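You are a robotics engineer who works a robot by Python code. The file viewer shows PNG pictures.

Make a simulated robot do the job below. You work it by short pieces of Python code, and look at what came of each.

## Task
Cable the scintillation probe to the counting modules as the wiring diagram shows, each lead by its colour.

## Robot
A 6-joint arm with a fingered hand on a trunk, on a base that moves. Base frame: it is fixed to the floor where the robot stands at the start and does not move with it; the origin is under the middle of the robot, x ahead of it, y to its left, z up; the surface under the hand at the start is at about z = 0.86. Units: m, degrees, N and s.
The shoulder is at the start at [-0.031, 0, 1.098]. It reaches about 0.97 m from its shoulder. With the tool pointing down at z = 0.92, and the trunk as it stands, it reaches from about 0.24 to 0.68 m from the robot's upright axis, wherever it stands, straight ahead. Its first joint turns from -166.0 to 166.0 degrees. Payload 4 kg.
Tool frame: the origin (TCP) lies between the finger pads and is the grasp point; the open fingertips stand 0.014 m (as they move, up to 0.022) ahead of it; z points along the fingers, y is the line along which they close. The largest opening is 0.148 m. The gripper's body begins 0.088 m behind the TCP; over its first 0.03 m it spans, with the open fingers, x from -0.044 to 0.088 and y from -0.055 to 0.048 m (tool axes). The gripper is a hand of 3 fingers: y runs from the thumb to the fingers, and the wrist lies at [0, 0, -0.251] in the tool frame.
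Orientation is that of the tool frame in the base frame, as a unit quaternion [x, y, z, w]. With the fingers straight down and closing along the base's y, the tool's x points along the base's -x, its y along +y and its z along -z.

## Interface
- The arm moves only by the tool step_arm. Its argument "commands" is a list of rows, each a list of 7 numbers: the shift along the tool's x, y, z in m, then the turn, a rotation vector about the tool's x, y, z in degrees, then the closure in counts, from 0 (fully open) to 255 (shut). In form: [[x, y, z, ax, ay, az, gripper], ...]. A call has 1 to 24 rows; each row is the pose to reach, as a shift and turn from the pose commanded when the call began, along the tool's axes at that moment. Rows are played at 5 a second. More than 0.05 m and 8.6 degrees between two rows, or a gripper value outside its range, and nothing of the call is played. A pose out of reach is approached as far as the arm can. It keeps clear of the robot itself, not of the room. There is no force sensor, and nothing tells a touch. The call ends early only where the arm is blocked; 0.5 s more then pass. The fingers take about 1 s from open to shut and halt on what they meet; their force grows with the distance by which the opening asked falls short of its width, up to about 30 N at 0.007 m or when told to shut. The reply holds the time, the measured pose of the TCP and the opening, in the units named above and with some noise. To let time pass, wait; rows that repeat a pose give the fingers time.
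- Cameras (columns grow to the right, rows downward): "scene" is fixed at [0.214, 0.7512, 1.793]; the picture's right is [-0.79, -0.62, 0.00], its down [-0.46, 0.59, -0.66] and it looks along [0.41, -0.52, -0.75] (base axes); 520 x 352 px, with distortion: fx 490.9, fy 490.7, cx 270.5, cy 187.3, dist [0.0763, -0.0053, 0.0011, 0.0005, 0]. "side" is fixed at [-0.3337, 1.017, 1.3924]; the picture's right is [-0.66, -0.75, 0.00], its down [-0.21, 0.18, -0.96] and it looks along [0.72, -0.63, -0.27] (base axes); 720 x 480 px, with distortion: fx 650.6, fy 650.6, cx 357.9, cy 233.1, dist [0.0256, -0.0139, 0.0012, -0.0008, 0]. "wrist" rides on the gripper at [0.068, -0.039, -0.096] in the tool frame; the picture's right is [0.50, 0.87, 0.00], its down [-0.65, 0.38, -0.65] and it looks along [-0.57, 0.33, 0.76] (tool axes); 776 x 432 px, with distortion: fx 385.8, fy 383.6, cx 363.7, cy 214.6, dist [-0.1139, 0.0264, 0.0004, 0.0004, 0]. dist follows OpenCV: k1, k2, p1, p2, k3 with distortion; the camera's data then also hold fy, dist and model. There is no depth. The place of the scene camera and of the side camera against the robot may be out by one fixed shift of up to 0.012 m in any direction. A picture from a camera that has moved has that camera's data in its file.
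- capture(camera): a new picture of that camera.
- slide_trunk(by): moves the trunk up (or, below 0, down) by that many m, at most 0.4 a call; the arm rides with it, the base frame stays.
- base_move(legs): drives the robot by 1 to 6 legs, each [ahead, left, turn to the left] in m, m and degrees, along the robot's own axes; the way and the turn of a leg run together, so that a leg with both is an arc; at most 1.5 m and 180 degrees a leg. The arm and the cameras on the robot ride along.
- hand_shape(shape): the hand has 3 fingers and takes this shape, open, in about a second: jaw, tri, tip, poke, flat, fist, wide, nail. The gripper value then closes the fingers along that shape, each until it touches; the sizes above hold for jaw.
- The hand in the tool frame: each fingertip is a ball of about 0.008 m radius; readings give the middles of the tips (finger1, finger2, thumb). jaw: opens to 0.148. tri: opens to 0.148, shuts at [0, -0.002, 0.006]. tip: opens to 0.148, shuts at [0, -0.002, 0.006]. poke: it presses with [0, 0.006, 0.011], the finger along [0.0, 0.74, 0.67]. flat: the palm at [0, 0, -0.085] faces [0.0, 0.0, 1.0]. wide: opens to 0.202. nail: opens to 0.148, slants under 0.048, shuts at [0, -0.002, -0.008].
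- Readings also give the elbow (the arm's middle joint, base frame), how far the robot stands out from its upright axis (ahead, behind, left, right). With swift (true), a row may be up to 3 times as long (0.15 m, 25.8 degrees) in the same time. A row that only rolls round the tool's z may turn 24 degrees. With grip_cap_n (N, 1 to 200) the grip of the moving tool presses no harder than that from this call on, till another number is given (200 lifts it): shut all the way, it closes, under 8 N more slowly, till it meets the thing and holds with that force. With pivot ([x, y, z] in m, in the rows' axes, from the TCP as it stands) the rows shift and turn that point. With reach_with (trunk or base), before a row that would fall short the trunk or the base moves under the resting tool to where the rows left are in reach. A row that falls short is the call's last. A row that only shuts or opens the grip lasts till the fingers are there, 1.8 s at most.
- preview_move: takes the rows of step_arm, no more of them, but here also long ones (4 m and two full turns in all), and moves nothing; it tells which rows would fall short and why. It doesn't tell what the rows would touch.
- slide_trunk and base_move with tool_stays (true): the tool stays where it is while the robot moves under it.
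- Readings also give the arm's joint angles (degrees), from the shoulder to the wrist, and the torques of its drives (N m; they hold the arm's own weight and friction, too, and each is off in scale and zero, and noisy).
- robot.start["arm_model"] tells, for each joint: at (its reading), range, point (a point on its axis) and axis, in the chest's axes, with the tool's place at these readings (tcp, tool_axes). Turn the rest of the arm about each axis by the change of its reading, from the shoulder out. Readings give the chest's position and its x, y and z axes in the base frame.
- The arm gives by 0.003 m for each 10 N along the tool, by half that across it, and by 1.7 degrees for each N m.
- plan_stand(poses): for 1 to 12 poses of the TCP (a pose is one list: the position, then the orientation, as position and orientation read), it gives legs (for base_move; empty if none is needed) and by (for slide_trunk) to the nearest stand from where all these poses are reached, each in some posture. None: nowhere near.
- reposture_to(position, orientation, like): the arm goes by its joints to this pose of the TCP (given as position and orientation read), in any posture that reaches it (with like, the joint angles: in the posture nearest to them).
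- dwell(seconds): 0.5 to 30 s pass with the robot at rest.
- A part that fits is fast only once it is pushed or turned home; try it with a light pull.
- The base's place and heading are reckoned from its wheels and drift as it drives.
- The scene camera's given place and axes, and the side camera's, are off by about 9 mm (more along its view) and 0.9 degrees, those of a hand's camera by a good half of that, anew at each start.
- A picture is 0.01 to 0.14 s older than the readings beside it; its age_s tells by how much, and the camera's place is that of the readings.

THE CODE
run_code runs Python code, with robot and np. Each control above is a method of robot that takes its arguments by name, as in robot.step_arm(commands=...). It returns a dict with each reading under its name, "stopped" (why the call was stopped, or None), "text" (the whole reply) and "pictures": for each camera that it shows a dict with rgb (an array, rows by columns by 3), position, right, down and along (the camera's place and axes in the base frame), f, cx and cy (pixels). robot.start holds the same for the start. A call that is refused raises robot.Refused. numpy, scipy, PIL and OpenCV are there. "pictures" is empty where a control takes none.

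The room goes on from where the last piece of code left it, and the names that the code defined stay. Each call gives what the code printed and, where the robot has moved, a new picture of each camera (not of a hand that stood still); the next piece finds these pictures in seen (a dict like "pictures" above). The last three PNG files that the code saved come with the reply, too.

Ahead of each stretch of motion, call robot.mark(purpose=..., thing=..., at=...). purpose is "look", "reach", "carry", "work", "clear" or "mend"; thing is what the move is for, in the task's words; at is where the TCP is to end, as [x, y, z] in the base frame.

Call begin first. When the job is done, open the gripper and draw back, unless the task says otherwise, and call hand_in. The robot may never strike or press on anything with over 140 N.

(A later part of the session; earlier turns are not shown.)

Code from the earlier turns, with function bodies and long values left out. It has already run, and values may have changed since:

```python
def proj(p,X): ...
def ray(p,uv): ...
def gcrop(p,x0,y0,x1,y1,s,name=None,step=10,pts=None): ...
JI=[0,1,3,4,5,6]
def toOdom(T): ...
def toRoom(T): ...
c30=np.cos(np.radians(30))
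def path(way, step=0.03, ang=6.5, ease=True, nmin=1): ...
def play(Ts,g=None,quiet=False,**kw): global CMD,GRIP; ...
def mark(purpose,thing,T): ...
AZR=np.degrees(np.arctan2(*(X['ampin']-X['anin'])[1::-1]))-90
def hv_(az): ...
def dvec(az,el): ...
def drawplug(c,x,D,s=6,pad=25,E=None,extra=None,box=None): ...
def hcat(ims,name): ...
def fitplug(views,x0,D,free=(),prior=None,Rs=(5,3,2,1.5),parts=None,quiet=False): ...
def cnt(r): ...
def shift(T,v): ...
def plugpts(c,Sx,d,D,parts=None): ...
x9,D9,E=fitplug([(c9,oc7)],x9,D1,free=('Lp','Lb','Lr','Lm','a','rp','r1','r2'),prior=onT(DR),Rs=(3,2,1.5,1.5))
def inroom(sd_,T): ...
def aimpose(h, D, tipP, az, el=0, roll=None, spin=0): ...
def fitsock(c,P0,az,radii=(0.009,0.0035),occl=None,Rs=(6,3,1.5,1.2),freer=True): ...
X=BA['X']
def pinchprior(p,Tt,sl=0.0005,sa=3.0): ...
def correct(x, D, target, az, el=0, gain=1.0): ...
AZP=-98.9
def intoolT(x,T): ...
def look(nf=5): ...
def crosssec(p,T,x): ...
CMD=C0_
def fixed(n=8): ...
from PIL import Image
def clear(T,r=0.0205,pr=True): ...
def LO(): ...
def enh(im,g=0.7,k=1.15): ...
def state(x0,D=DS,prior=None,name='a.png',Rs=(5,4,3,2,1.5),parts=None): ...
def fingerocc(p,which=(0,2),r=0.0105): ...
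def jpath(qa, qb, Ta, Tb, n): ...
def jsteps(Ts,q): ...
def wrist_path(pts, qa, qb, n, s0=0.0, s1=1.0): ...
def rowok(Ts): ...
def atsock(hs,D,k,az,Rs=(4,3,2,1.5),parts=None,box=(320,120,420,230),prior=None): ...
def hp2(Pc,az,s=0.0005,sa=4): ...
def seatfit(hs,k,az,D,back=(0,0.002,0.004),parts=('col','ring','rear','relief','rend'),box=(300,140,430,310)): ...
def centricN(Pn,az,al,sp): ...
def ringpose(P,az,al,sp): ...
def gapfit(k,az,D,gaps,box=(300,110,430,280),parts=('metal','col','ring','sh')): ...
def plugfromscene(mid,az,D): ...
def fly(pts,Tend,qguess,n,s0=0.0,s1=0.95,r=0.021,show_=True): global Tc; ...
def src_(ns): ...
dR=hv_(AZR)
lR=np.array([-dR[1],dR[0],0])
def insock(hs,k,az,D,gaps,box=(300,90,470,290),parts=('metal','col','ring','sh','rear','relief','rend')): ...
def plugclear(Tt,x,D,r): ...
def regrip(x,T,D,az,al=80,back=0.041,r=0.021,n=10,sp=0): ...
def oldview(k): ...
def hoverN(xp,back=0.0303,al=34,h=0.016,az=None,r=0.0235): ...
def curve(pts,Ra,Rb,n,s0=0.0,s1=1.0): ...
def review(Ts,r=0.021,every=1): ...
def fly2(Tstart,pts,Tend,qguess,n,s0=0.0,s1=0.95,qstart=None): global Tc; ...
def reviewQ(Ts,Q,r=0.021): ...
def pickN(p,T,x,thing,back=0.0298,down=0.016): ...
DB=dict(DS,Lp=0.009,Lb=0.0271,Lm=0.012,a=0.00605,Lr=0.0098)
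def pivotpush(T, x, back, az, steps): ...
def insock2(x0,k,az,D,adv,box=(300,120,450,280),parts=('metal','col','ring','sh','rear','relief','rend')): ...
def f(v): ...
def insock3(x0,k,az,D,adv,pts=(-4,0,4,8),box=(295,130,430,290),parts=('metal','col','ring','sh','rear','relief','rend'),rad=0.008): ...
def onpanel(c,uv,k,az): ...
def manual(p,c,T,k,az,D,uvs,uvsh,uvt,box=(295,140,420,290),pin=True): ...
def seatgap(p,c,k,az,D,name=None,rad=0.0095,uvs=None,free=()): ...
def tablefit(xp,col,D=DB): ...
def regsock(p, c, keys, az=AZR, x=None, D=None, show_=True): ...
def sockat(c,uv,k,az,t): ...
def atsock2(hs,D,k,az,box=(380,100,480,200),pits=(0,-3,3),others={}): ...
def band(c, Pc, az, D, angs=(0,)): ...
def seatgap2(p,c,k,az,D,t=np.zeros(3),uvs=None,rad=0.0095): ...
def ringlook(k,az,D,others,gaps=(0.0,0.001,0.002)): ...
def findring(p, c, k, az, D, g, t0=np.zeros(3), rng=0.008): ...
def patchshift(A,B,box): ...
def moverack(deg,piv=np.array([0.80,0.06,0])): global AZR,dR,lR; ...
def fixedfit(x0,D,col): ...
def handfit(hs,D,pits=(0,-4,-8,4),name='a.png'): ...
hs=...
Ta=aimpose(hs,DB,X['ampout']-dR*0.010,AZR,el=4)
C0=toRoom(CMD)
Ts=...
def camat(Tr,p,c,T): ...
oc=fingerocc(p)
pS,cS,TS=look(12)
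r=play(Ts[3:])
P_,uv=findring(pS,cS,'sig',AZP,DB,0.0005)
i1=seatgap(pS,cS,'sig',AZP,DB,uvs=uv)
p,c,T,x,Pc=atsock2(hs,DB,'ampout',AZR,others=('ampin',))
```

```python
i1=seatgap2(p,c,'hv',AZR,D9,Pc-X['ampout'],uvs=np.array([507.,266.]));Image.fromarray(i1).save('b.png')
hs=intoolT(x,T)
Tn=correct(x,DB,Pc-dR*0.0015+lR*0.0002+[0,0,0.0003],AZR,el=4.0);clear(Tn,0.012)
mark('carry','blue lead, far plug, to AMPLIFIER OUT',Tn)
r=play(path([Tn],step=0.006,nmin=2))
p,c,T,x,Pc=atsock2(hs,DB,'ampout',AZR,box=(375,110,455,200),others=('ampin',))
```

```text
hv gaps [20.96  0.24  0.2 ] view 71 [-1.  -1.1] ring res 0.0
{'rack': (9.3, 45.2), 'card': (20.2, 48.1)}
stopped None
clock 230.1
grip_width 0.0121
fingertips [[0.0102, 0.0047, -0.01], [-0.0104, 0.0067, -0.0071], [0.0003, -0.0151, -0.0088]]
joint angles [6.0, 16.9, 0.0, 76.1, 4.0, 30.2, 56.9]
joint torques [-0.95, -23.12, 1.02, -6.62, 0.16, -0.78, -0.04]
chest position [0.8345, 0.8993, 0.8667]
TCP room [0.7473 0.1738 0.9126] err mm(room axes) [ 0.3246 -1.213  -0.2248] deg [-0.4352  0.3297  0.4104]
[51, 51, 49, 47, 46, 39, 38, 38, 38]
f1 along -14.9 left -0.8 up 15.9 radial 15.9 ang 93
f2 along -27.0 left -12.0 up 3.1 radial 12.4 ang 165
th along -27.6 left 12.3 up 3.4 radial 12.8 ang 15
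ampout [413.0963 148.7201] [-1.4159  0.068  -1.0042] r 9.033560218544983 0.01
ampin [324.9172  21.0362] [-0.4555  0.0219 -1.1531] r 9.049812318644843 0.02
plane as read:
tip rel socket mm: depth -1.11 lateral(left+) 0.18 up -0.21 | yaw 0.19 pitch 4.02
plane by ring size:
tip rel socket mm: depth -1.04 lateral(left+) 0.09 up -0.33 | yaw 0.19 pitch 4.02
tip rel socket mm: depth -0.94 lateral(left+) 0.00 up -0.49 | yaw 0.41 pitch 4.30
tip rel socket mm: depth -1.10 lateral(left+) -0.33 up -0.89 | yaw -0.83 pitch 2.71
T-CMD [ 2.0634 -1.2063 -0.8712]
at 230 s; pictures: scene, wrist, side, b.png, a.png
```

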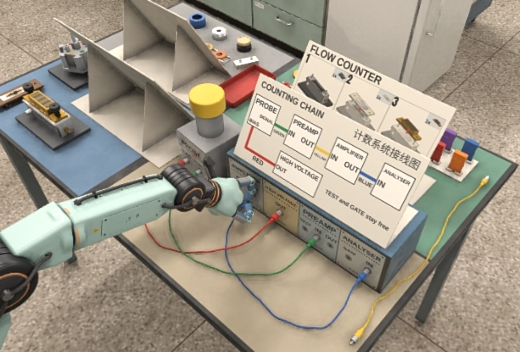

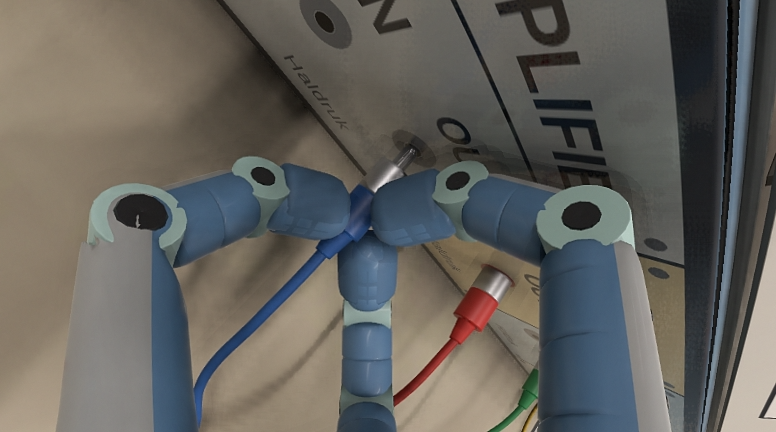

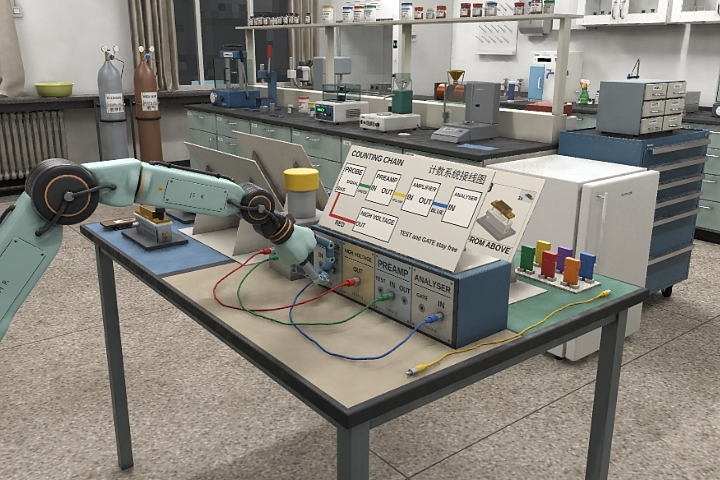

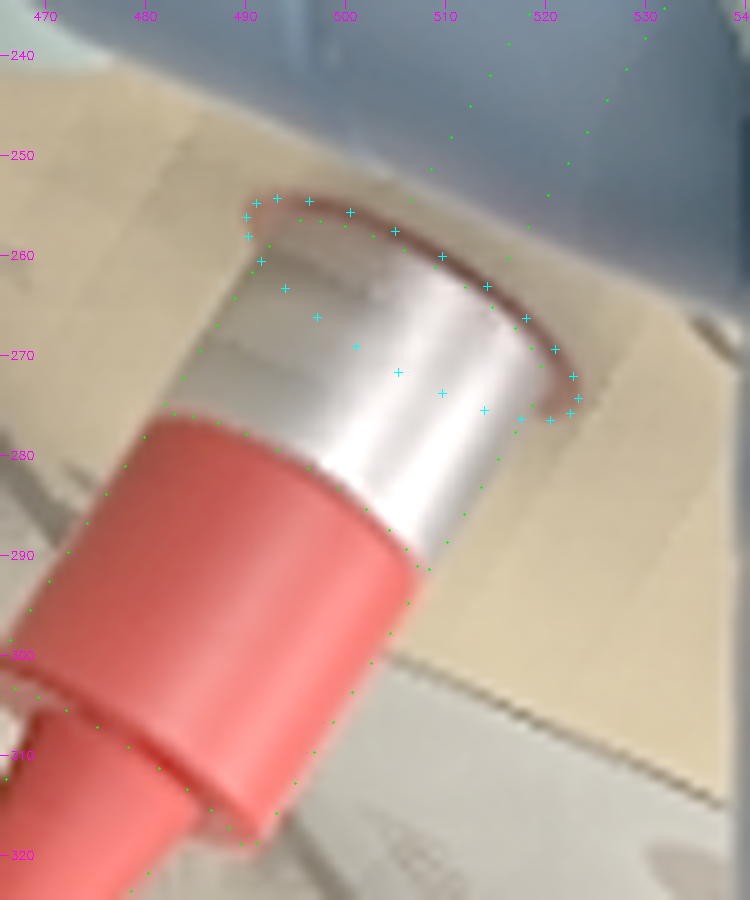

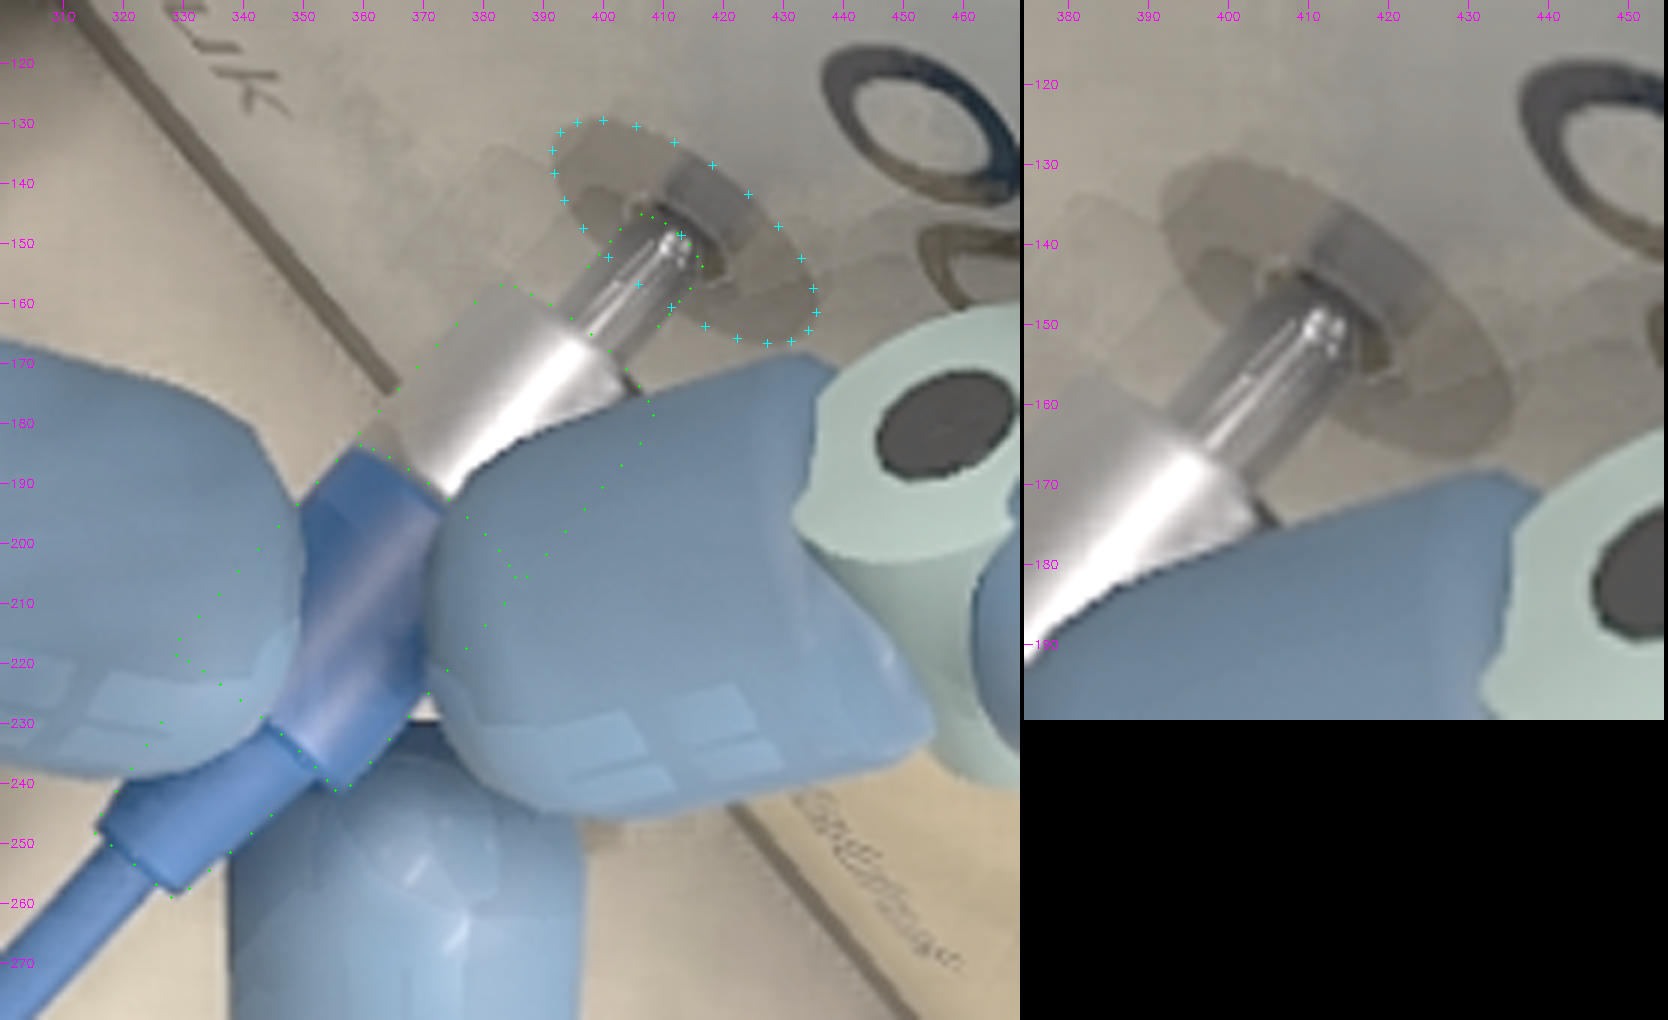

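```python
hs=intoolT(x,T);xold=x.copy()
C0=shift(toRoom(CMD),[0,0,0.0004])
Tn=shift(C0,dR*0.010+[0,0,-0.001])
mark('work','blue lead, plug into AMPLIFIER OUT',Tn)
r=play([toOdom(shift(C0,dR*0.0025))],quiet=True)
r=play([toOdom(shift(C0,dR*s+lR*l+[0,0,z])) for s,l,z in ((0.0035,0,0.0),(0.0055,0,-0.0003),(0.008,0,-0.0007),(0.010,0,-0.001))],cnt(0.0085),grip_cap_n=22)
p,c,T=look(2);p,c,T=look(12);print('T-CMD',(T[:3,3]-toRoom(CMD)[:3,3])*1000)
gcrop(enh(c['rgb'],0.6,1.2),295,130,440,290,7,'a.png');
```

```text
TCP room [0.7468 0.1723 0.9126] err mm(room axes) [-0.0772 -0.2449 -0.6248] deg [0.2463 0.3713 0.2358]
stopped None
clock 231.9
grip_width 0.0088
fingertips [[0.0006, 0.0003, -0.0176], [-0.0097, 0.0074, -0.0074], [0.0, -0.0141, -0.0087]]
joint angles [6.3, 18.5, 0.0, 73.5, 5.3, 32.0, 55.5]
joint torques [-1.77, -24.8, 1.07, -9.43, 0.33, -2.5, 0.02]
chest position [0.8346, 0.9002, 0.867]
TCP room [0.7464 0.1664 0.9121] err mm(room axes) [-0.1115  1.3182 -0.1248] deg [0.3381 0.0562 0.1366]
T-CMD [ 0.4926  2.5577 -0.8521]
at 232 s; pictures: scene, wrist, side, a.png
```

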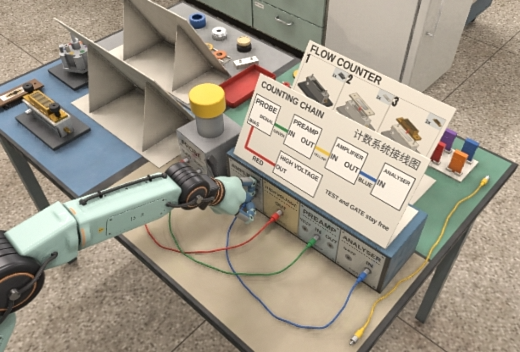

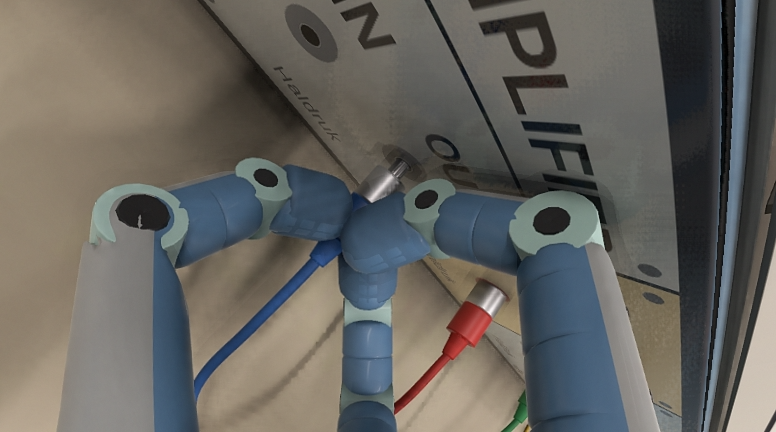

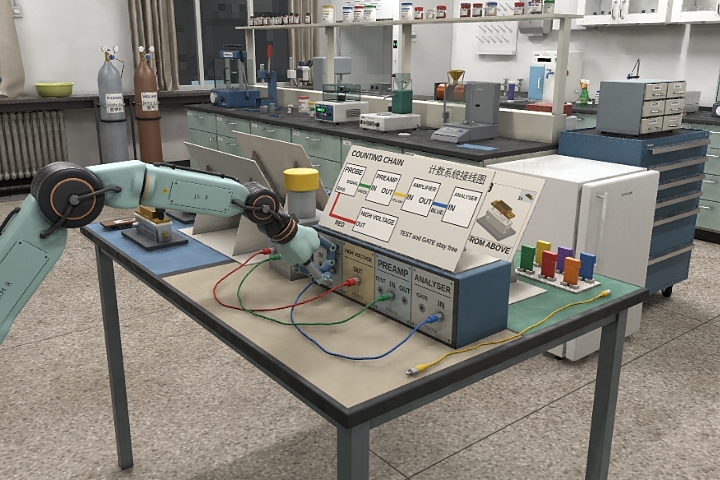

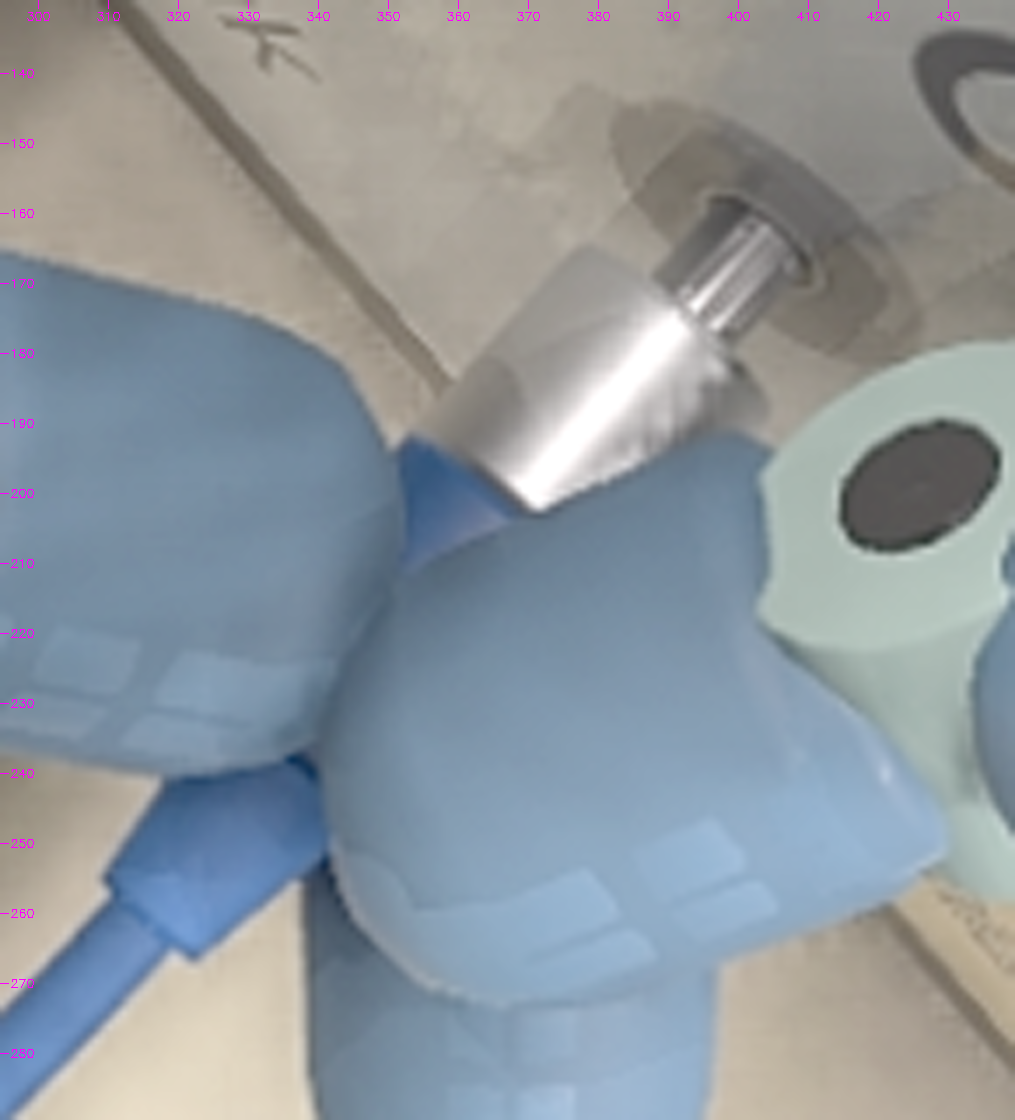

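```python
def manual2(p,c,T,k,az,D,uvs,uvsh,uvt,others=(),box=(300,135,435,280)):
    oc=fingerocc(p,r=0.0095);Xs=X[k].copy();rs=[]
    for kk in others:
        P_,_=findring(p,c,kk,az,None,0);P_,uv_,xx,m=fitsock(c,P_,az,radii=(0.009,),occl=oc);rs.append(xx[2]);print(kk,uv_,xx*1000,m)
    P0_=onpanel(c,np.array(uvs,float),k,az)
    if rs: X[k]=c['position']+(P0_-c['position'])*0.00903/np.mean(rs)
    try: return manual(p,c,T,k,az,D,np.array(uvs,float),np.array(uvsh,float),np.array(uvt,float),box=box)
    finally: X[k]=Xs
x,Pc=manual2(p,c,T,'ampout',AZR,DB,(403.5,163.3),(390,176.5),(316,260.5),others=('ampin',))
```

```text
ampin [310.598   34.2756] [-0.0167 -0.032   9.1702] 0.010932985547746178
socket [403.7371 163.39  ] [-0.0257  0.1003  9.0189] 0.014734365465680108
fit [0.7479 0.1533 0.9119] [-92.26   4.65] {} n 52 med 0.11 sd [0.13 0.07 0.19] [0.39 0.53]
tip rel socket mm: depth 2.84 lateral(left+) -0.58 up -1.23 | yaw 0.49 pitch 4.65
f1 along -24.5 left -0.9 up 15.0 radial 15.0 ang 93
f2 along -23.2 left -12.2 up 3.6 radial 12.7 ang 164
th along -24.4 left 11.4 up 3.3 radial 11.9 ang 16
gap mm 6.1
at 232 s; pictures: a.png
```

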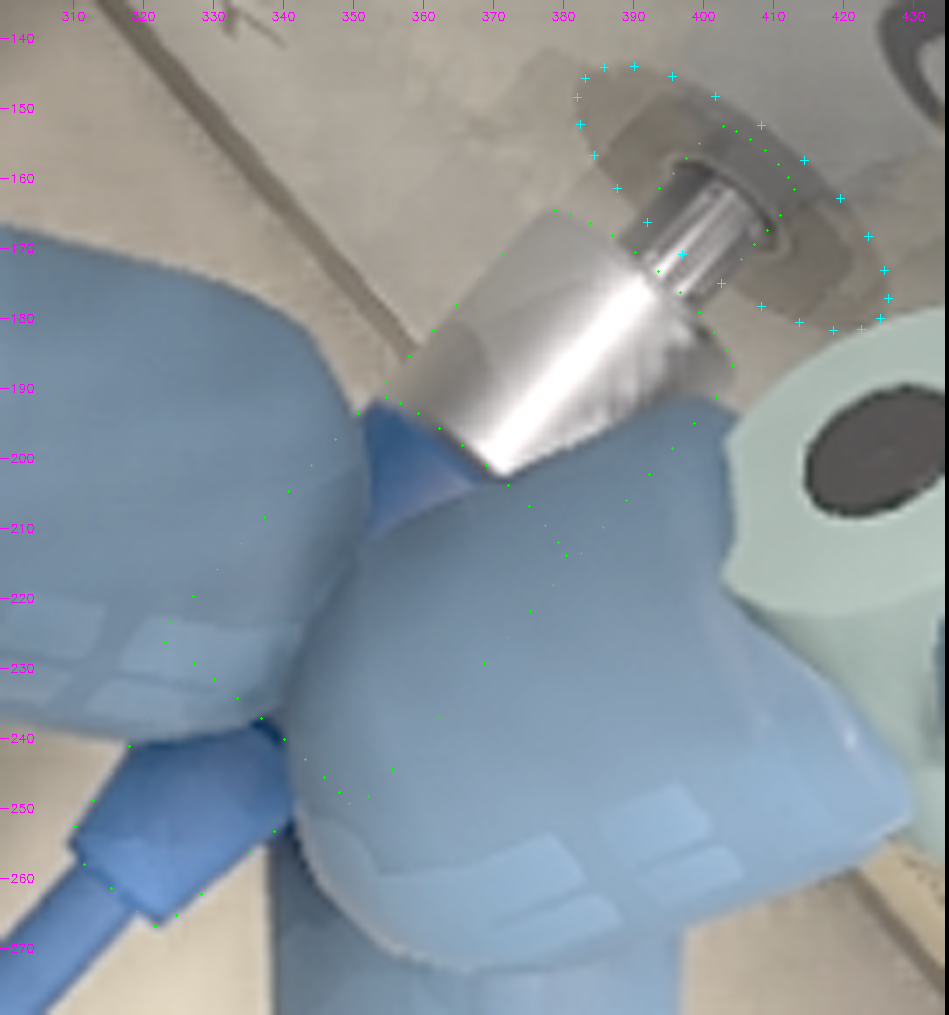

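```python
C0=toRoom(CMD)
W=[shift(C0,dR*s+[0,0,z]) for s,z in ((0.001,0.0014),(0.0027,0.0022),(0.0045,0.0024))]
r=play([toOdom(t) for t in W],grip_cap_n=28)
p,c,T=look(2);p,c,T=look(12);print('T-CMD',(T[:3,3]-toRoom(CMD)[:3,3])*1000)
P_,uv=findring(p,c,'ampout',AZR,DB,0.004);print(uv)
gcrop(enh(c['rgb'],0.6,1.2),295,130,440,290,7,'a.png',pts=[uv]);
```

```text
stopped None
clock 233.0
grip_width 0.0064
fingertips [[-0.0019, -0.0009, -0.0184], [-0.0118, 0.006, -0.0078], [0.0002, -0.0142, -0.008]]
joint angles [6.3, 19.0, 0.0, 72.3, 5.3, 32.7, 55.6]
joint torques [-1.59, -26.78, 0.96, -11.23, 0.46, -3.67, -0.06]
chest position [0.8346, 0.9005, 0.867]
TCP room [0.7466 0.1643 0.9126] err mm(room axes) [ 0.3128  3.721  -2.0248] deg [0.3381 0.0562 0.1366]
T-CMD [ 1.3205  3.5437 -3.035 ]
[395.4296 168.7352]
at 233 s; pictures: scene, wrist, side, a.png
```

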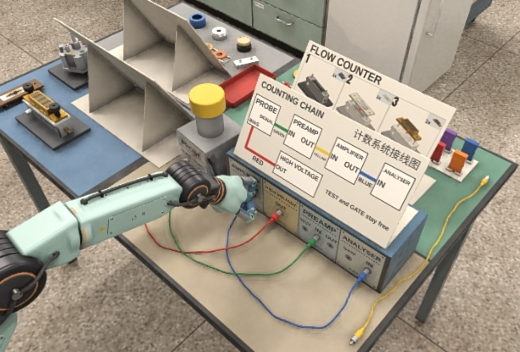

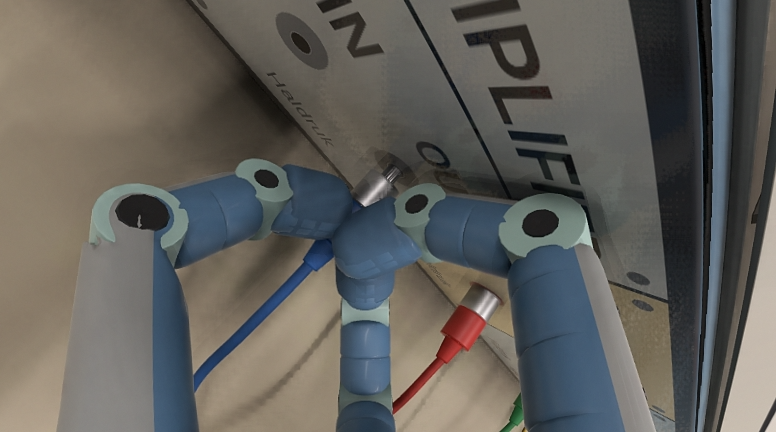

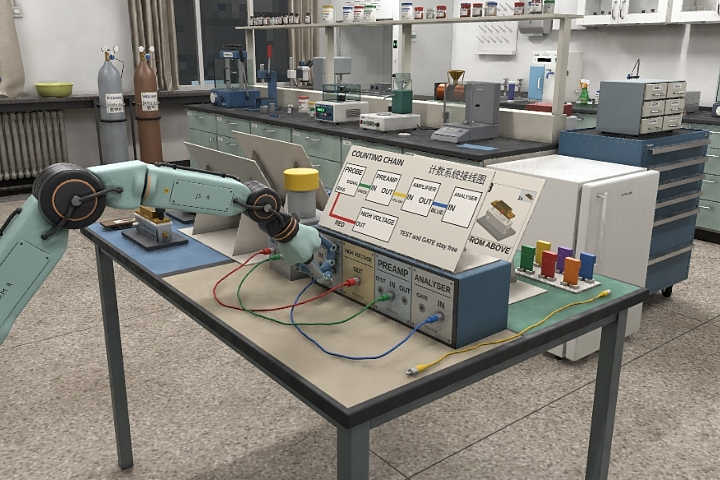

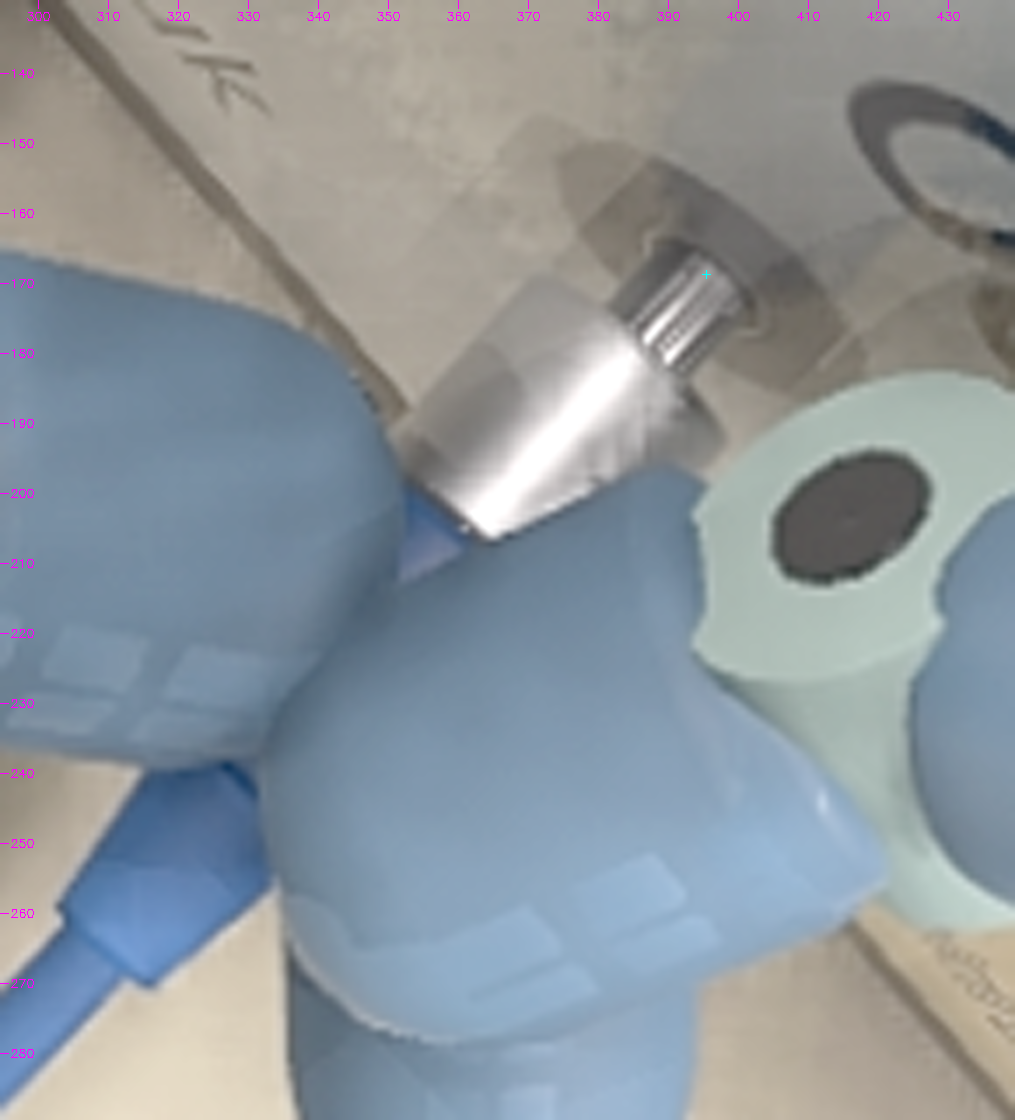

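```python
x,Pc=manual2(p,c,T,'ampout',AZR,DB,(395.4,168.7),(383,181),(310,265),others=('ampin',))
def knuck(p,c,T,uv,side=0.0095):
    e=np.array([np.cos(np.radians(30)),np.sin(np.radians(30)),0]);n=np.array([0.5,-c30,0]);I=np.linalg.inv(T)
    o=I[:3,:3]@c['position']+I[:3,3];d=I[:3,:3]@ray(c,np.array(uv,float));P=o+d*(side-o@n)/(d@n);return P-side*n,np.linalg.norm(P-o)
for side in (0.008,0.0095,0.011):
  for nm,uv,edge in (('DIP',(416,203.5),(430,183)),('PIP',(540,222),(556,197))):
    P,dist=knuck(p,c,T,uv,side);Pe,_=knuck(p,c,T,edge,side);Pr=T[:3,:3]@P+T[:3,3]
    print(side,nm,'radial %.1f z %.1f'%(P[0]/c30*1e3,P[2]*1e3),'radius %.1f'%(np.linalg.norm(Pe-P)*1e3),'centre to panel %.1f'%(-(Pr-Pc)@dR*1e3))
gcrop(enh(c['rgb'],0.6,1.2),380,140,640,300,6,'b.png');
```

```text
ampin [301.2145  41.9421] [-0.0054 -0.0224  9.0652] 0.010034359276942928
socket [395.426  168.8227] [-0.0676 -0.0386  8.9936] 0.03759151277081813
fit [0.7489 0.1519 0.9113] [-90.73   7.23] {} n 44 med 0.12 sd [0.15 0.08 0.22] [0.47 0.72]
tip rel socket mm: depth 3.50 lateral(left+) -0.10 up -0.01 | yaw 2.02 pitch 7.23
f1 along -24.3 left -0.6 up 15.7 radial 15.7 ang 92
f2 along -23.4 left -11.6 up 4.0 radial 12.3 ang 161
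th along -21.1 left 11.8 up 4.4 radial 12.6 ang 20
gap mm 5.4
0.008 DIP radial 20.0 z -16.1 radius 7.7 centre to panel 13.6
0.008 PIP radial 45.8 z -37.8 radius 7.3 centre to panel 9.0
0.0095 DIP radial 20.4 z -17.9 radius 7.5 centre to panel 14.5
0.0095 PIP radial 45.7 z -39.1 radius 7.1 centre to panel 10.0
0.011 DIP radial 20.9 z -19.8 radius 7.3 centre to panel 15.4
0.011 PIP radial 45.6 z -40.5 radius 7.0 centre to panel 11.1
at 233 s; pictures: a.png, b.png
```

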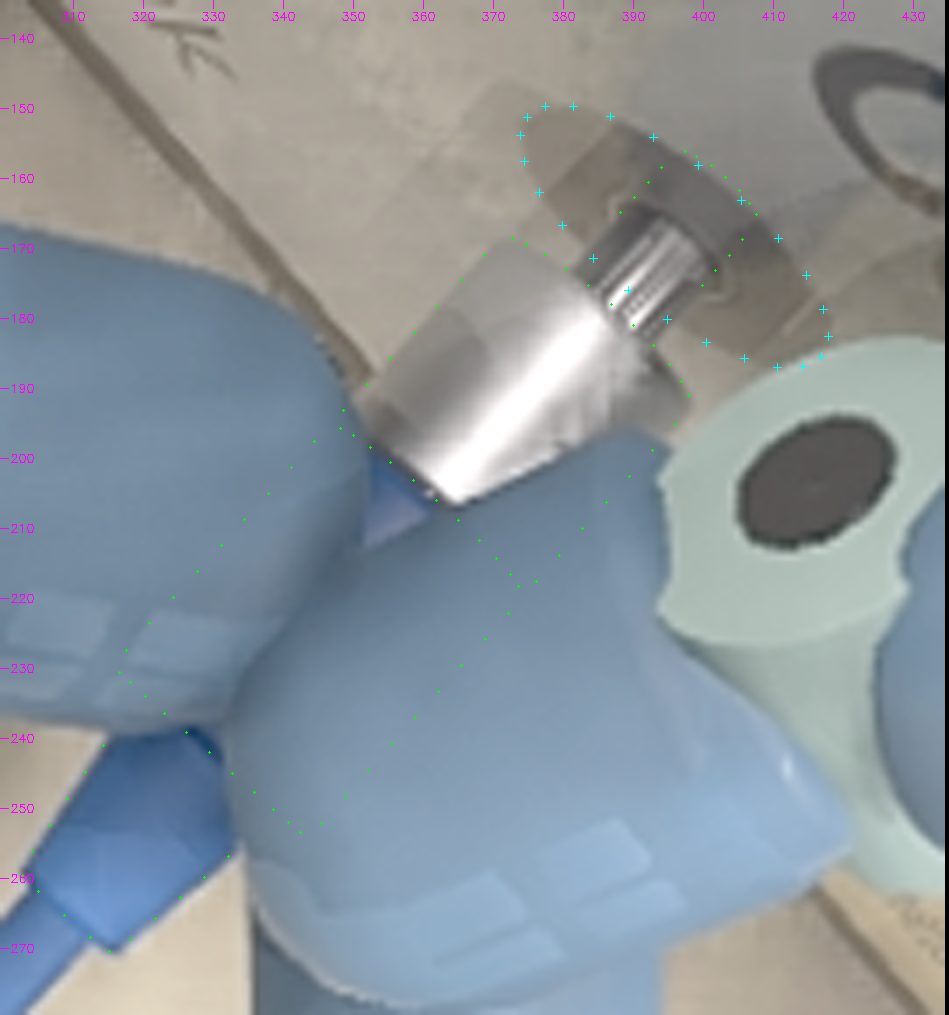

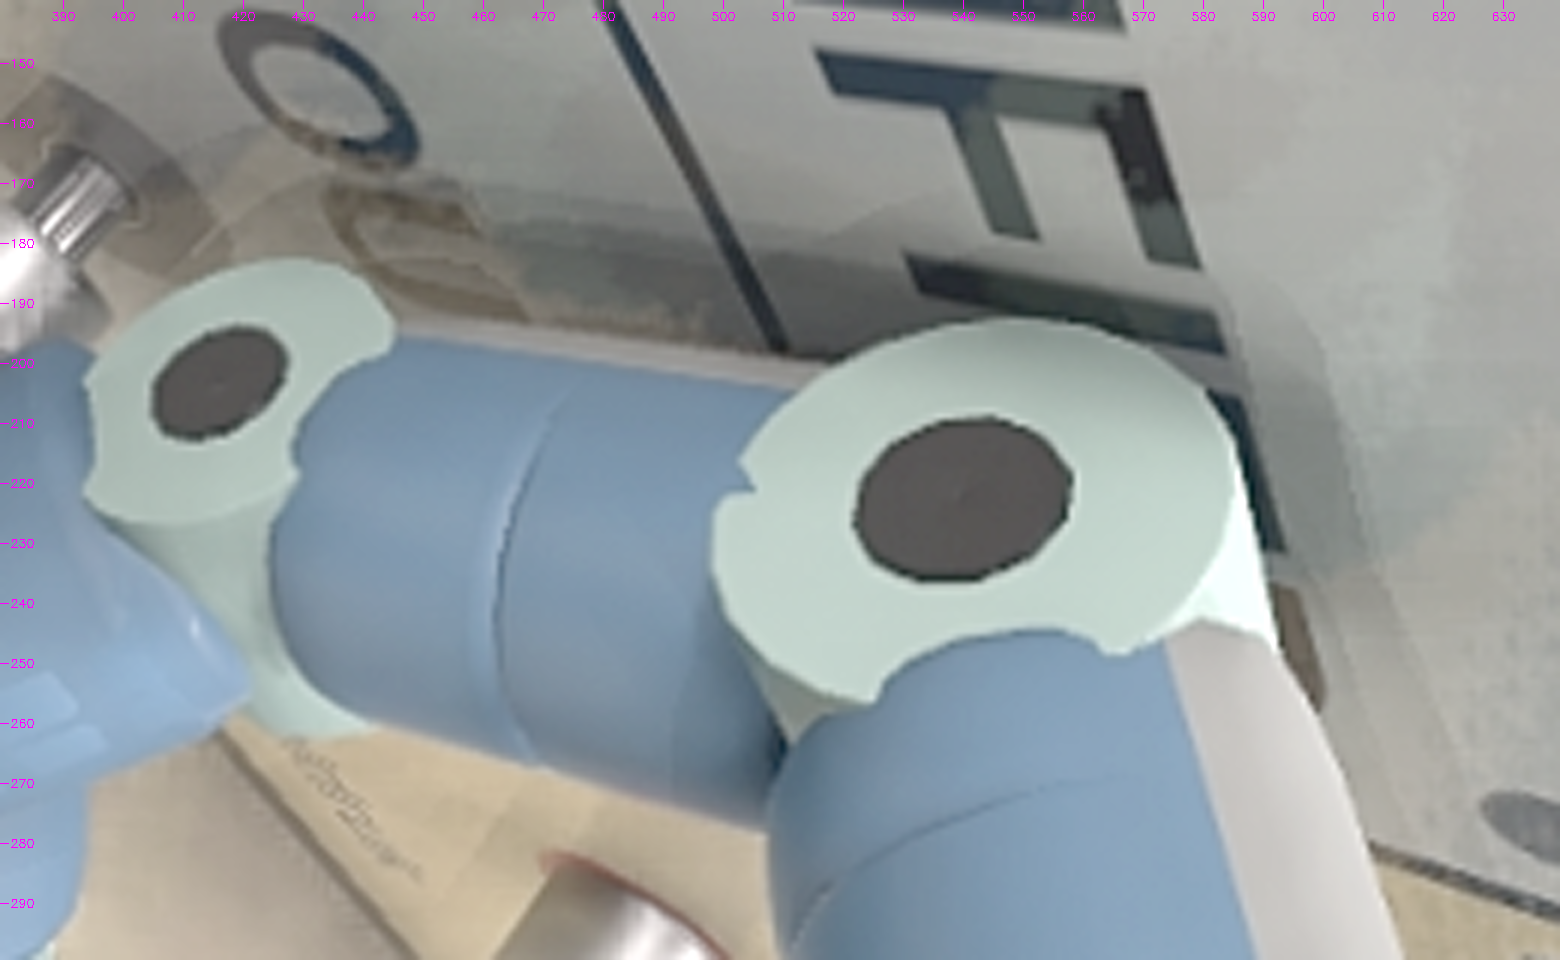

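```python
def regrip2(Pc,gap,az,qguess,al=78,back=0.040,n=7,sp=0,bias=np.array([0.0012,0,-0.001]),r=0.0195,D=DB):
    d=hv_(az);C0=toRoom(CMD);xs=np.r_[Pc-d*gap,az,0]
    pre=[shift(C0,-d*0.002),shift(C0,-d*0.008+[0,0,-0.0005])]
    Tg=shift(ringpose(Pc-d*(gap+back),az,al,sp),-bias);S_=pre[-1]
    mid=S_[:3,3]*0.65+Tg[:3,3]*0.35-d*0.003
    T2,Q=fly2(S_,[mid],Tg,qguess,n,0.0,1.0);Ts=[toOdom(t) for t in pre]+T2
    for t,q,rr in zip(Ts,[Q[0]*0]*2+list(Q),[0.015,0.0165,0.018]+[r]*n):
        tr=shift(toRoom(t),bias);z=tr[:3,2];print(np.round(tr[:3,3],4),np.round(q[JI]),'az %.0f al %.0f'%(np.degrees(np.arctan2(z[1],z[0])),np.degrees(np.arccos(-z[2]))),'plug %.1f'%(plugclear(tr,xs,D,rr)*1e3),end=' ');clear(tr,rr)
    rowok(Ts);return Ts,[cnt(v) for v in [0.015,0.0165,0.018]+[r]*(n-1)]
Ts,gs=regrip2(Pc,0.0054,AZR,[6,14,0,105,-8,-15,68])
```

```text
[0.7476 0.1626 0.9136] [0. 0. 0. 0. 0. 0.] az -96 al 42 plug -3.0 {'rack': (-5.4, 33.5), 'card': (7.8, 35.7)}
[0.7479 0.1685 0.9131] [0. 0. 0. 0. 0. 0.] az -96 al 42 plug -1.9 {'rack': (-0.5, 39.1), 'card': (11.9, 41.7)}
[0.748  0.1698 0.9131] [ 6. 17. 77.  3. 27. 58.] az -97 al 45 plug -0.3 {'rack': (1.3, 43.6), 'card': (14.6, 47.0)}
[0.7483 0.1725 0.9129] [ 5. 14. 85.  0. 16. 60.] az -98 al 51 plug 2.3 {'rack': (7.1, 54.5), 'card': (23.1, 59.1)}
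[0.7487 0.1751 0.9126] [ 5. 13. 91. -3.  5. 62.] az -98 al 57 plug 3.9 {'rack': (14.1, 66.4)}
[0.7492 0.1777 0.9122] [ 5. 12. 97. -5. -6. 65.] az -97 al 63 plug 5.9 {'rack': (21.2, 78.7)}
[0.7498 0.1803 0.9117] [  6.  12. 101.  -8. -17.  67.] az -96 al 69 plug 5.9 {}
[0.7505 0.1829 0.9111] [  7.  13. 105. -11. -27.  70.] az -94 al 75 plug 6.6 {'table': (23.4, 28.5)}
[0.7509 0.184  0.9108] [  7.  13. 106. -12. -32.  71.] az -93 al 78 plug 7.2 {'table': (21.1, 23.5)}
max turn 6.3 max step 0.006 rows 9
at 233 s; pictures: none, as the robot has not moved
```

```python
mark('reach','blue lead, rear of the plug',toRoom(Ts[-1]))
r=play(Ts,gs)
p,c,T,x,Pc,off=ringlook('ampout',AZR,DB,('ampin',),gaps=(0.004,0.0055,0.007))
```

```text
stopped None
clock 235.2
grip_width 0.0222
fingertips [[0.0157, 0.0084, -0.0073], [-0.0172, 0.0099, -0.008], [0.0004, -0.0196, -0.0081]]
joint angles [7.5, 13.5, 0.0, 106.3, -11.7, -32.6, 70.4]
joint torques [-1.26, -19.86, 0.93, -5.99, 0.27, -0.97, -0.06]
chest position [0.8354, 0.8989, 0.8674]
TCP room [0.7504 0.1833 0.9122] err mm(room axes) [ 0.7115 -0.6998  0.4001] deg [-0.3812  0.0927  0.1668]
ampin [314.9494  27.2363] [ 0.0027 -0.0034  9.0222] 0.008012996935623476
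socket [387.5011 141.9522] [-1.5285 -0.0328 -0.8955]
[78, 67, 59, 49, 48, 47, 41, 38, 33]
tip rel socket mm: depth 2.36 lateral(left+) 0.23 up 0.25 | yaw 1.62 pitch 5.10
gap 6.60
ring centre from socket: along -45.3 left 0.3 up -1.5 T-CMD [ 1.3242 -0.338  -1.3924]
at 235 s; pictures: scene, wrist, side, a.png
```

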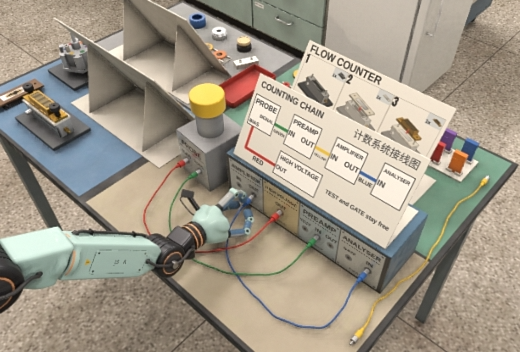

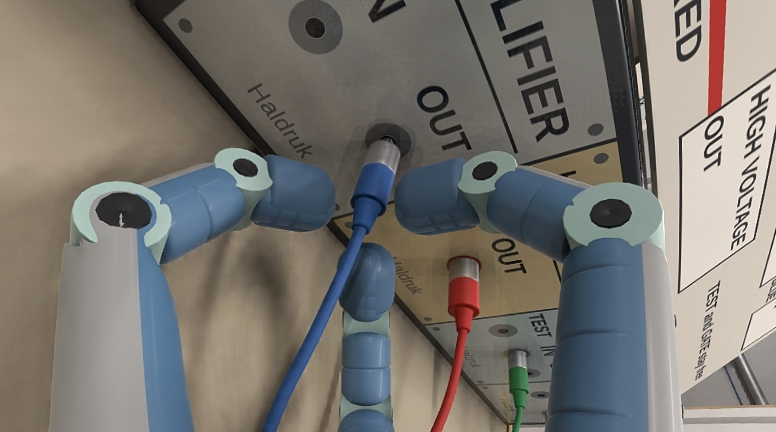

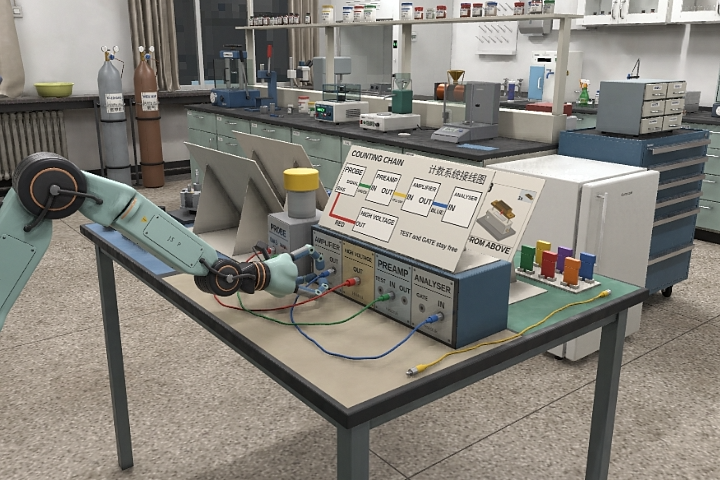

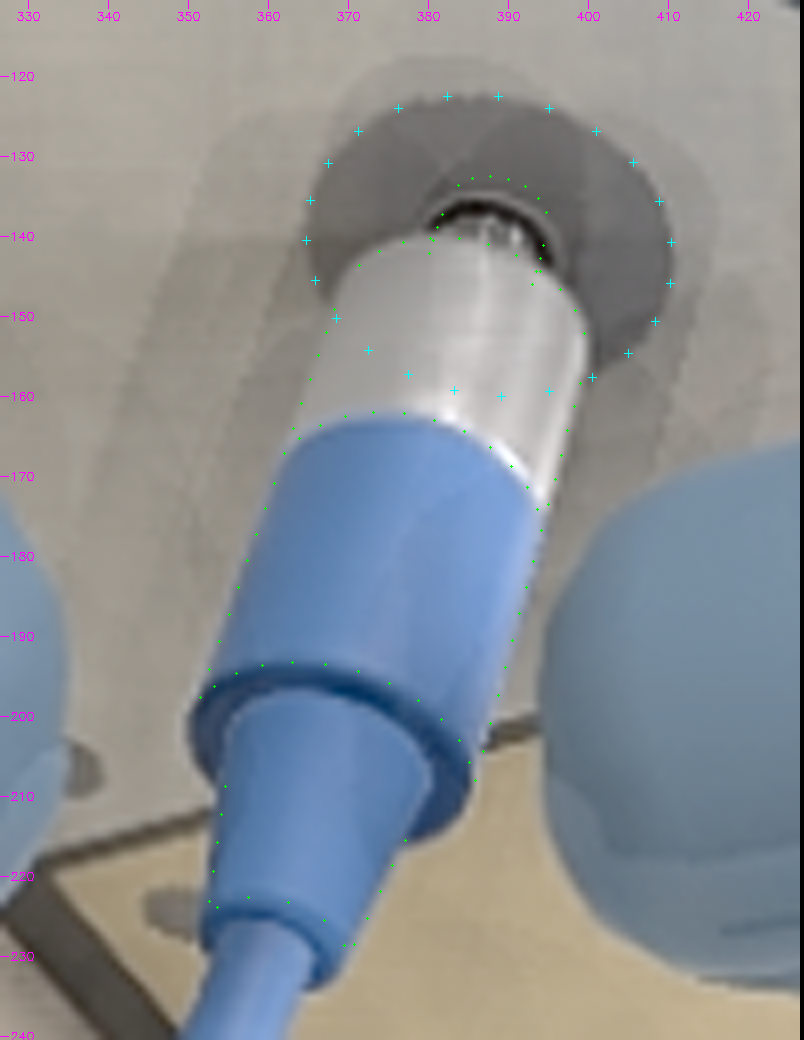

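```python
C0=toRoom(CMD);CS,CC=fixed(8)
W=[shift(C0,dR*s+lR*l+[0,0,z]) for s,l,z in ((0,0,0),(0,-0.0002,0.0006),(0.002,-0.0002,0.001),(0.006,0,0.0007),(0.010,0.0002,0.0002),(0.013,0.0003,-0.0002),(0.0155,0.0004,-0.0004))]
mark('work','blue lead, plug into AMPLIFIER OUT',W[-1])
r=play([toOdom(t) for t in W],[cnt(0.013)]+[cnt(0.0085)]*6,grip_cap_n=10)
p,c,T,x,Pc,off=ringlook('ampout',AZR,DB,('ampin',),gaps=(0,0.001,0.002))
CS2,CC2=fixed(8);print(patchshift(CS['rgb'],CS2['rgb'],(445,265,510,345)),patchshift(CC['rgb'],CC2['rgb'],(258,85,300,130)))
```

```text
stopped None
clock 237.7
grip_width 0.0058
fingertips [[0.0069, 0.0037, -0.0106], [-0.0082, 0.0055, -0.0089], [-0.0007, -0.0103, -0.0091]]
joint angles [7.4, 14.5, 0.0, 104.2, -11.8, -31.4, 70.6]
joint torques [-1.83, -18.52, 1.02, -9.33, 0.26, -1.42, -0.04]
chest position [0.8351, 0.9035, 0.8662]
TCP room [0.7489 0.175  0.913 ] err mm(room axes) [-0.418   6.5143  1.6001] deg [-0.3652 -0.015   0.0543]
ampin [304.579   37.4372] [-0.0056 -0.0109  9.1172] 0.020351763021784926
socket [381.1855 153.9607] [-1.1709  1.1653 -1.006 ]
[46, 46, 46, 46, 46, 46, 45, 45, 35]
tip rel socket mm: depth 8.00 lateral(left+) 0.24 up 0.24 | yaw 0.53 pitch 2.34
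gap 0.99
ring centre from socket: along -39.6 left -0.2 up 0.1 T-CMD [1.3168 8.9618 0.3989]
[0.01 0.01] [ 0. -0.]
at 238 s; pictures: scene, wrist, side, a.png
```

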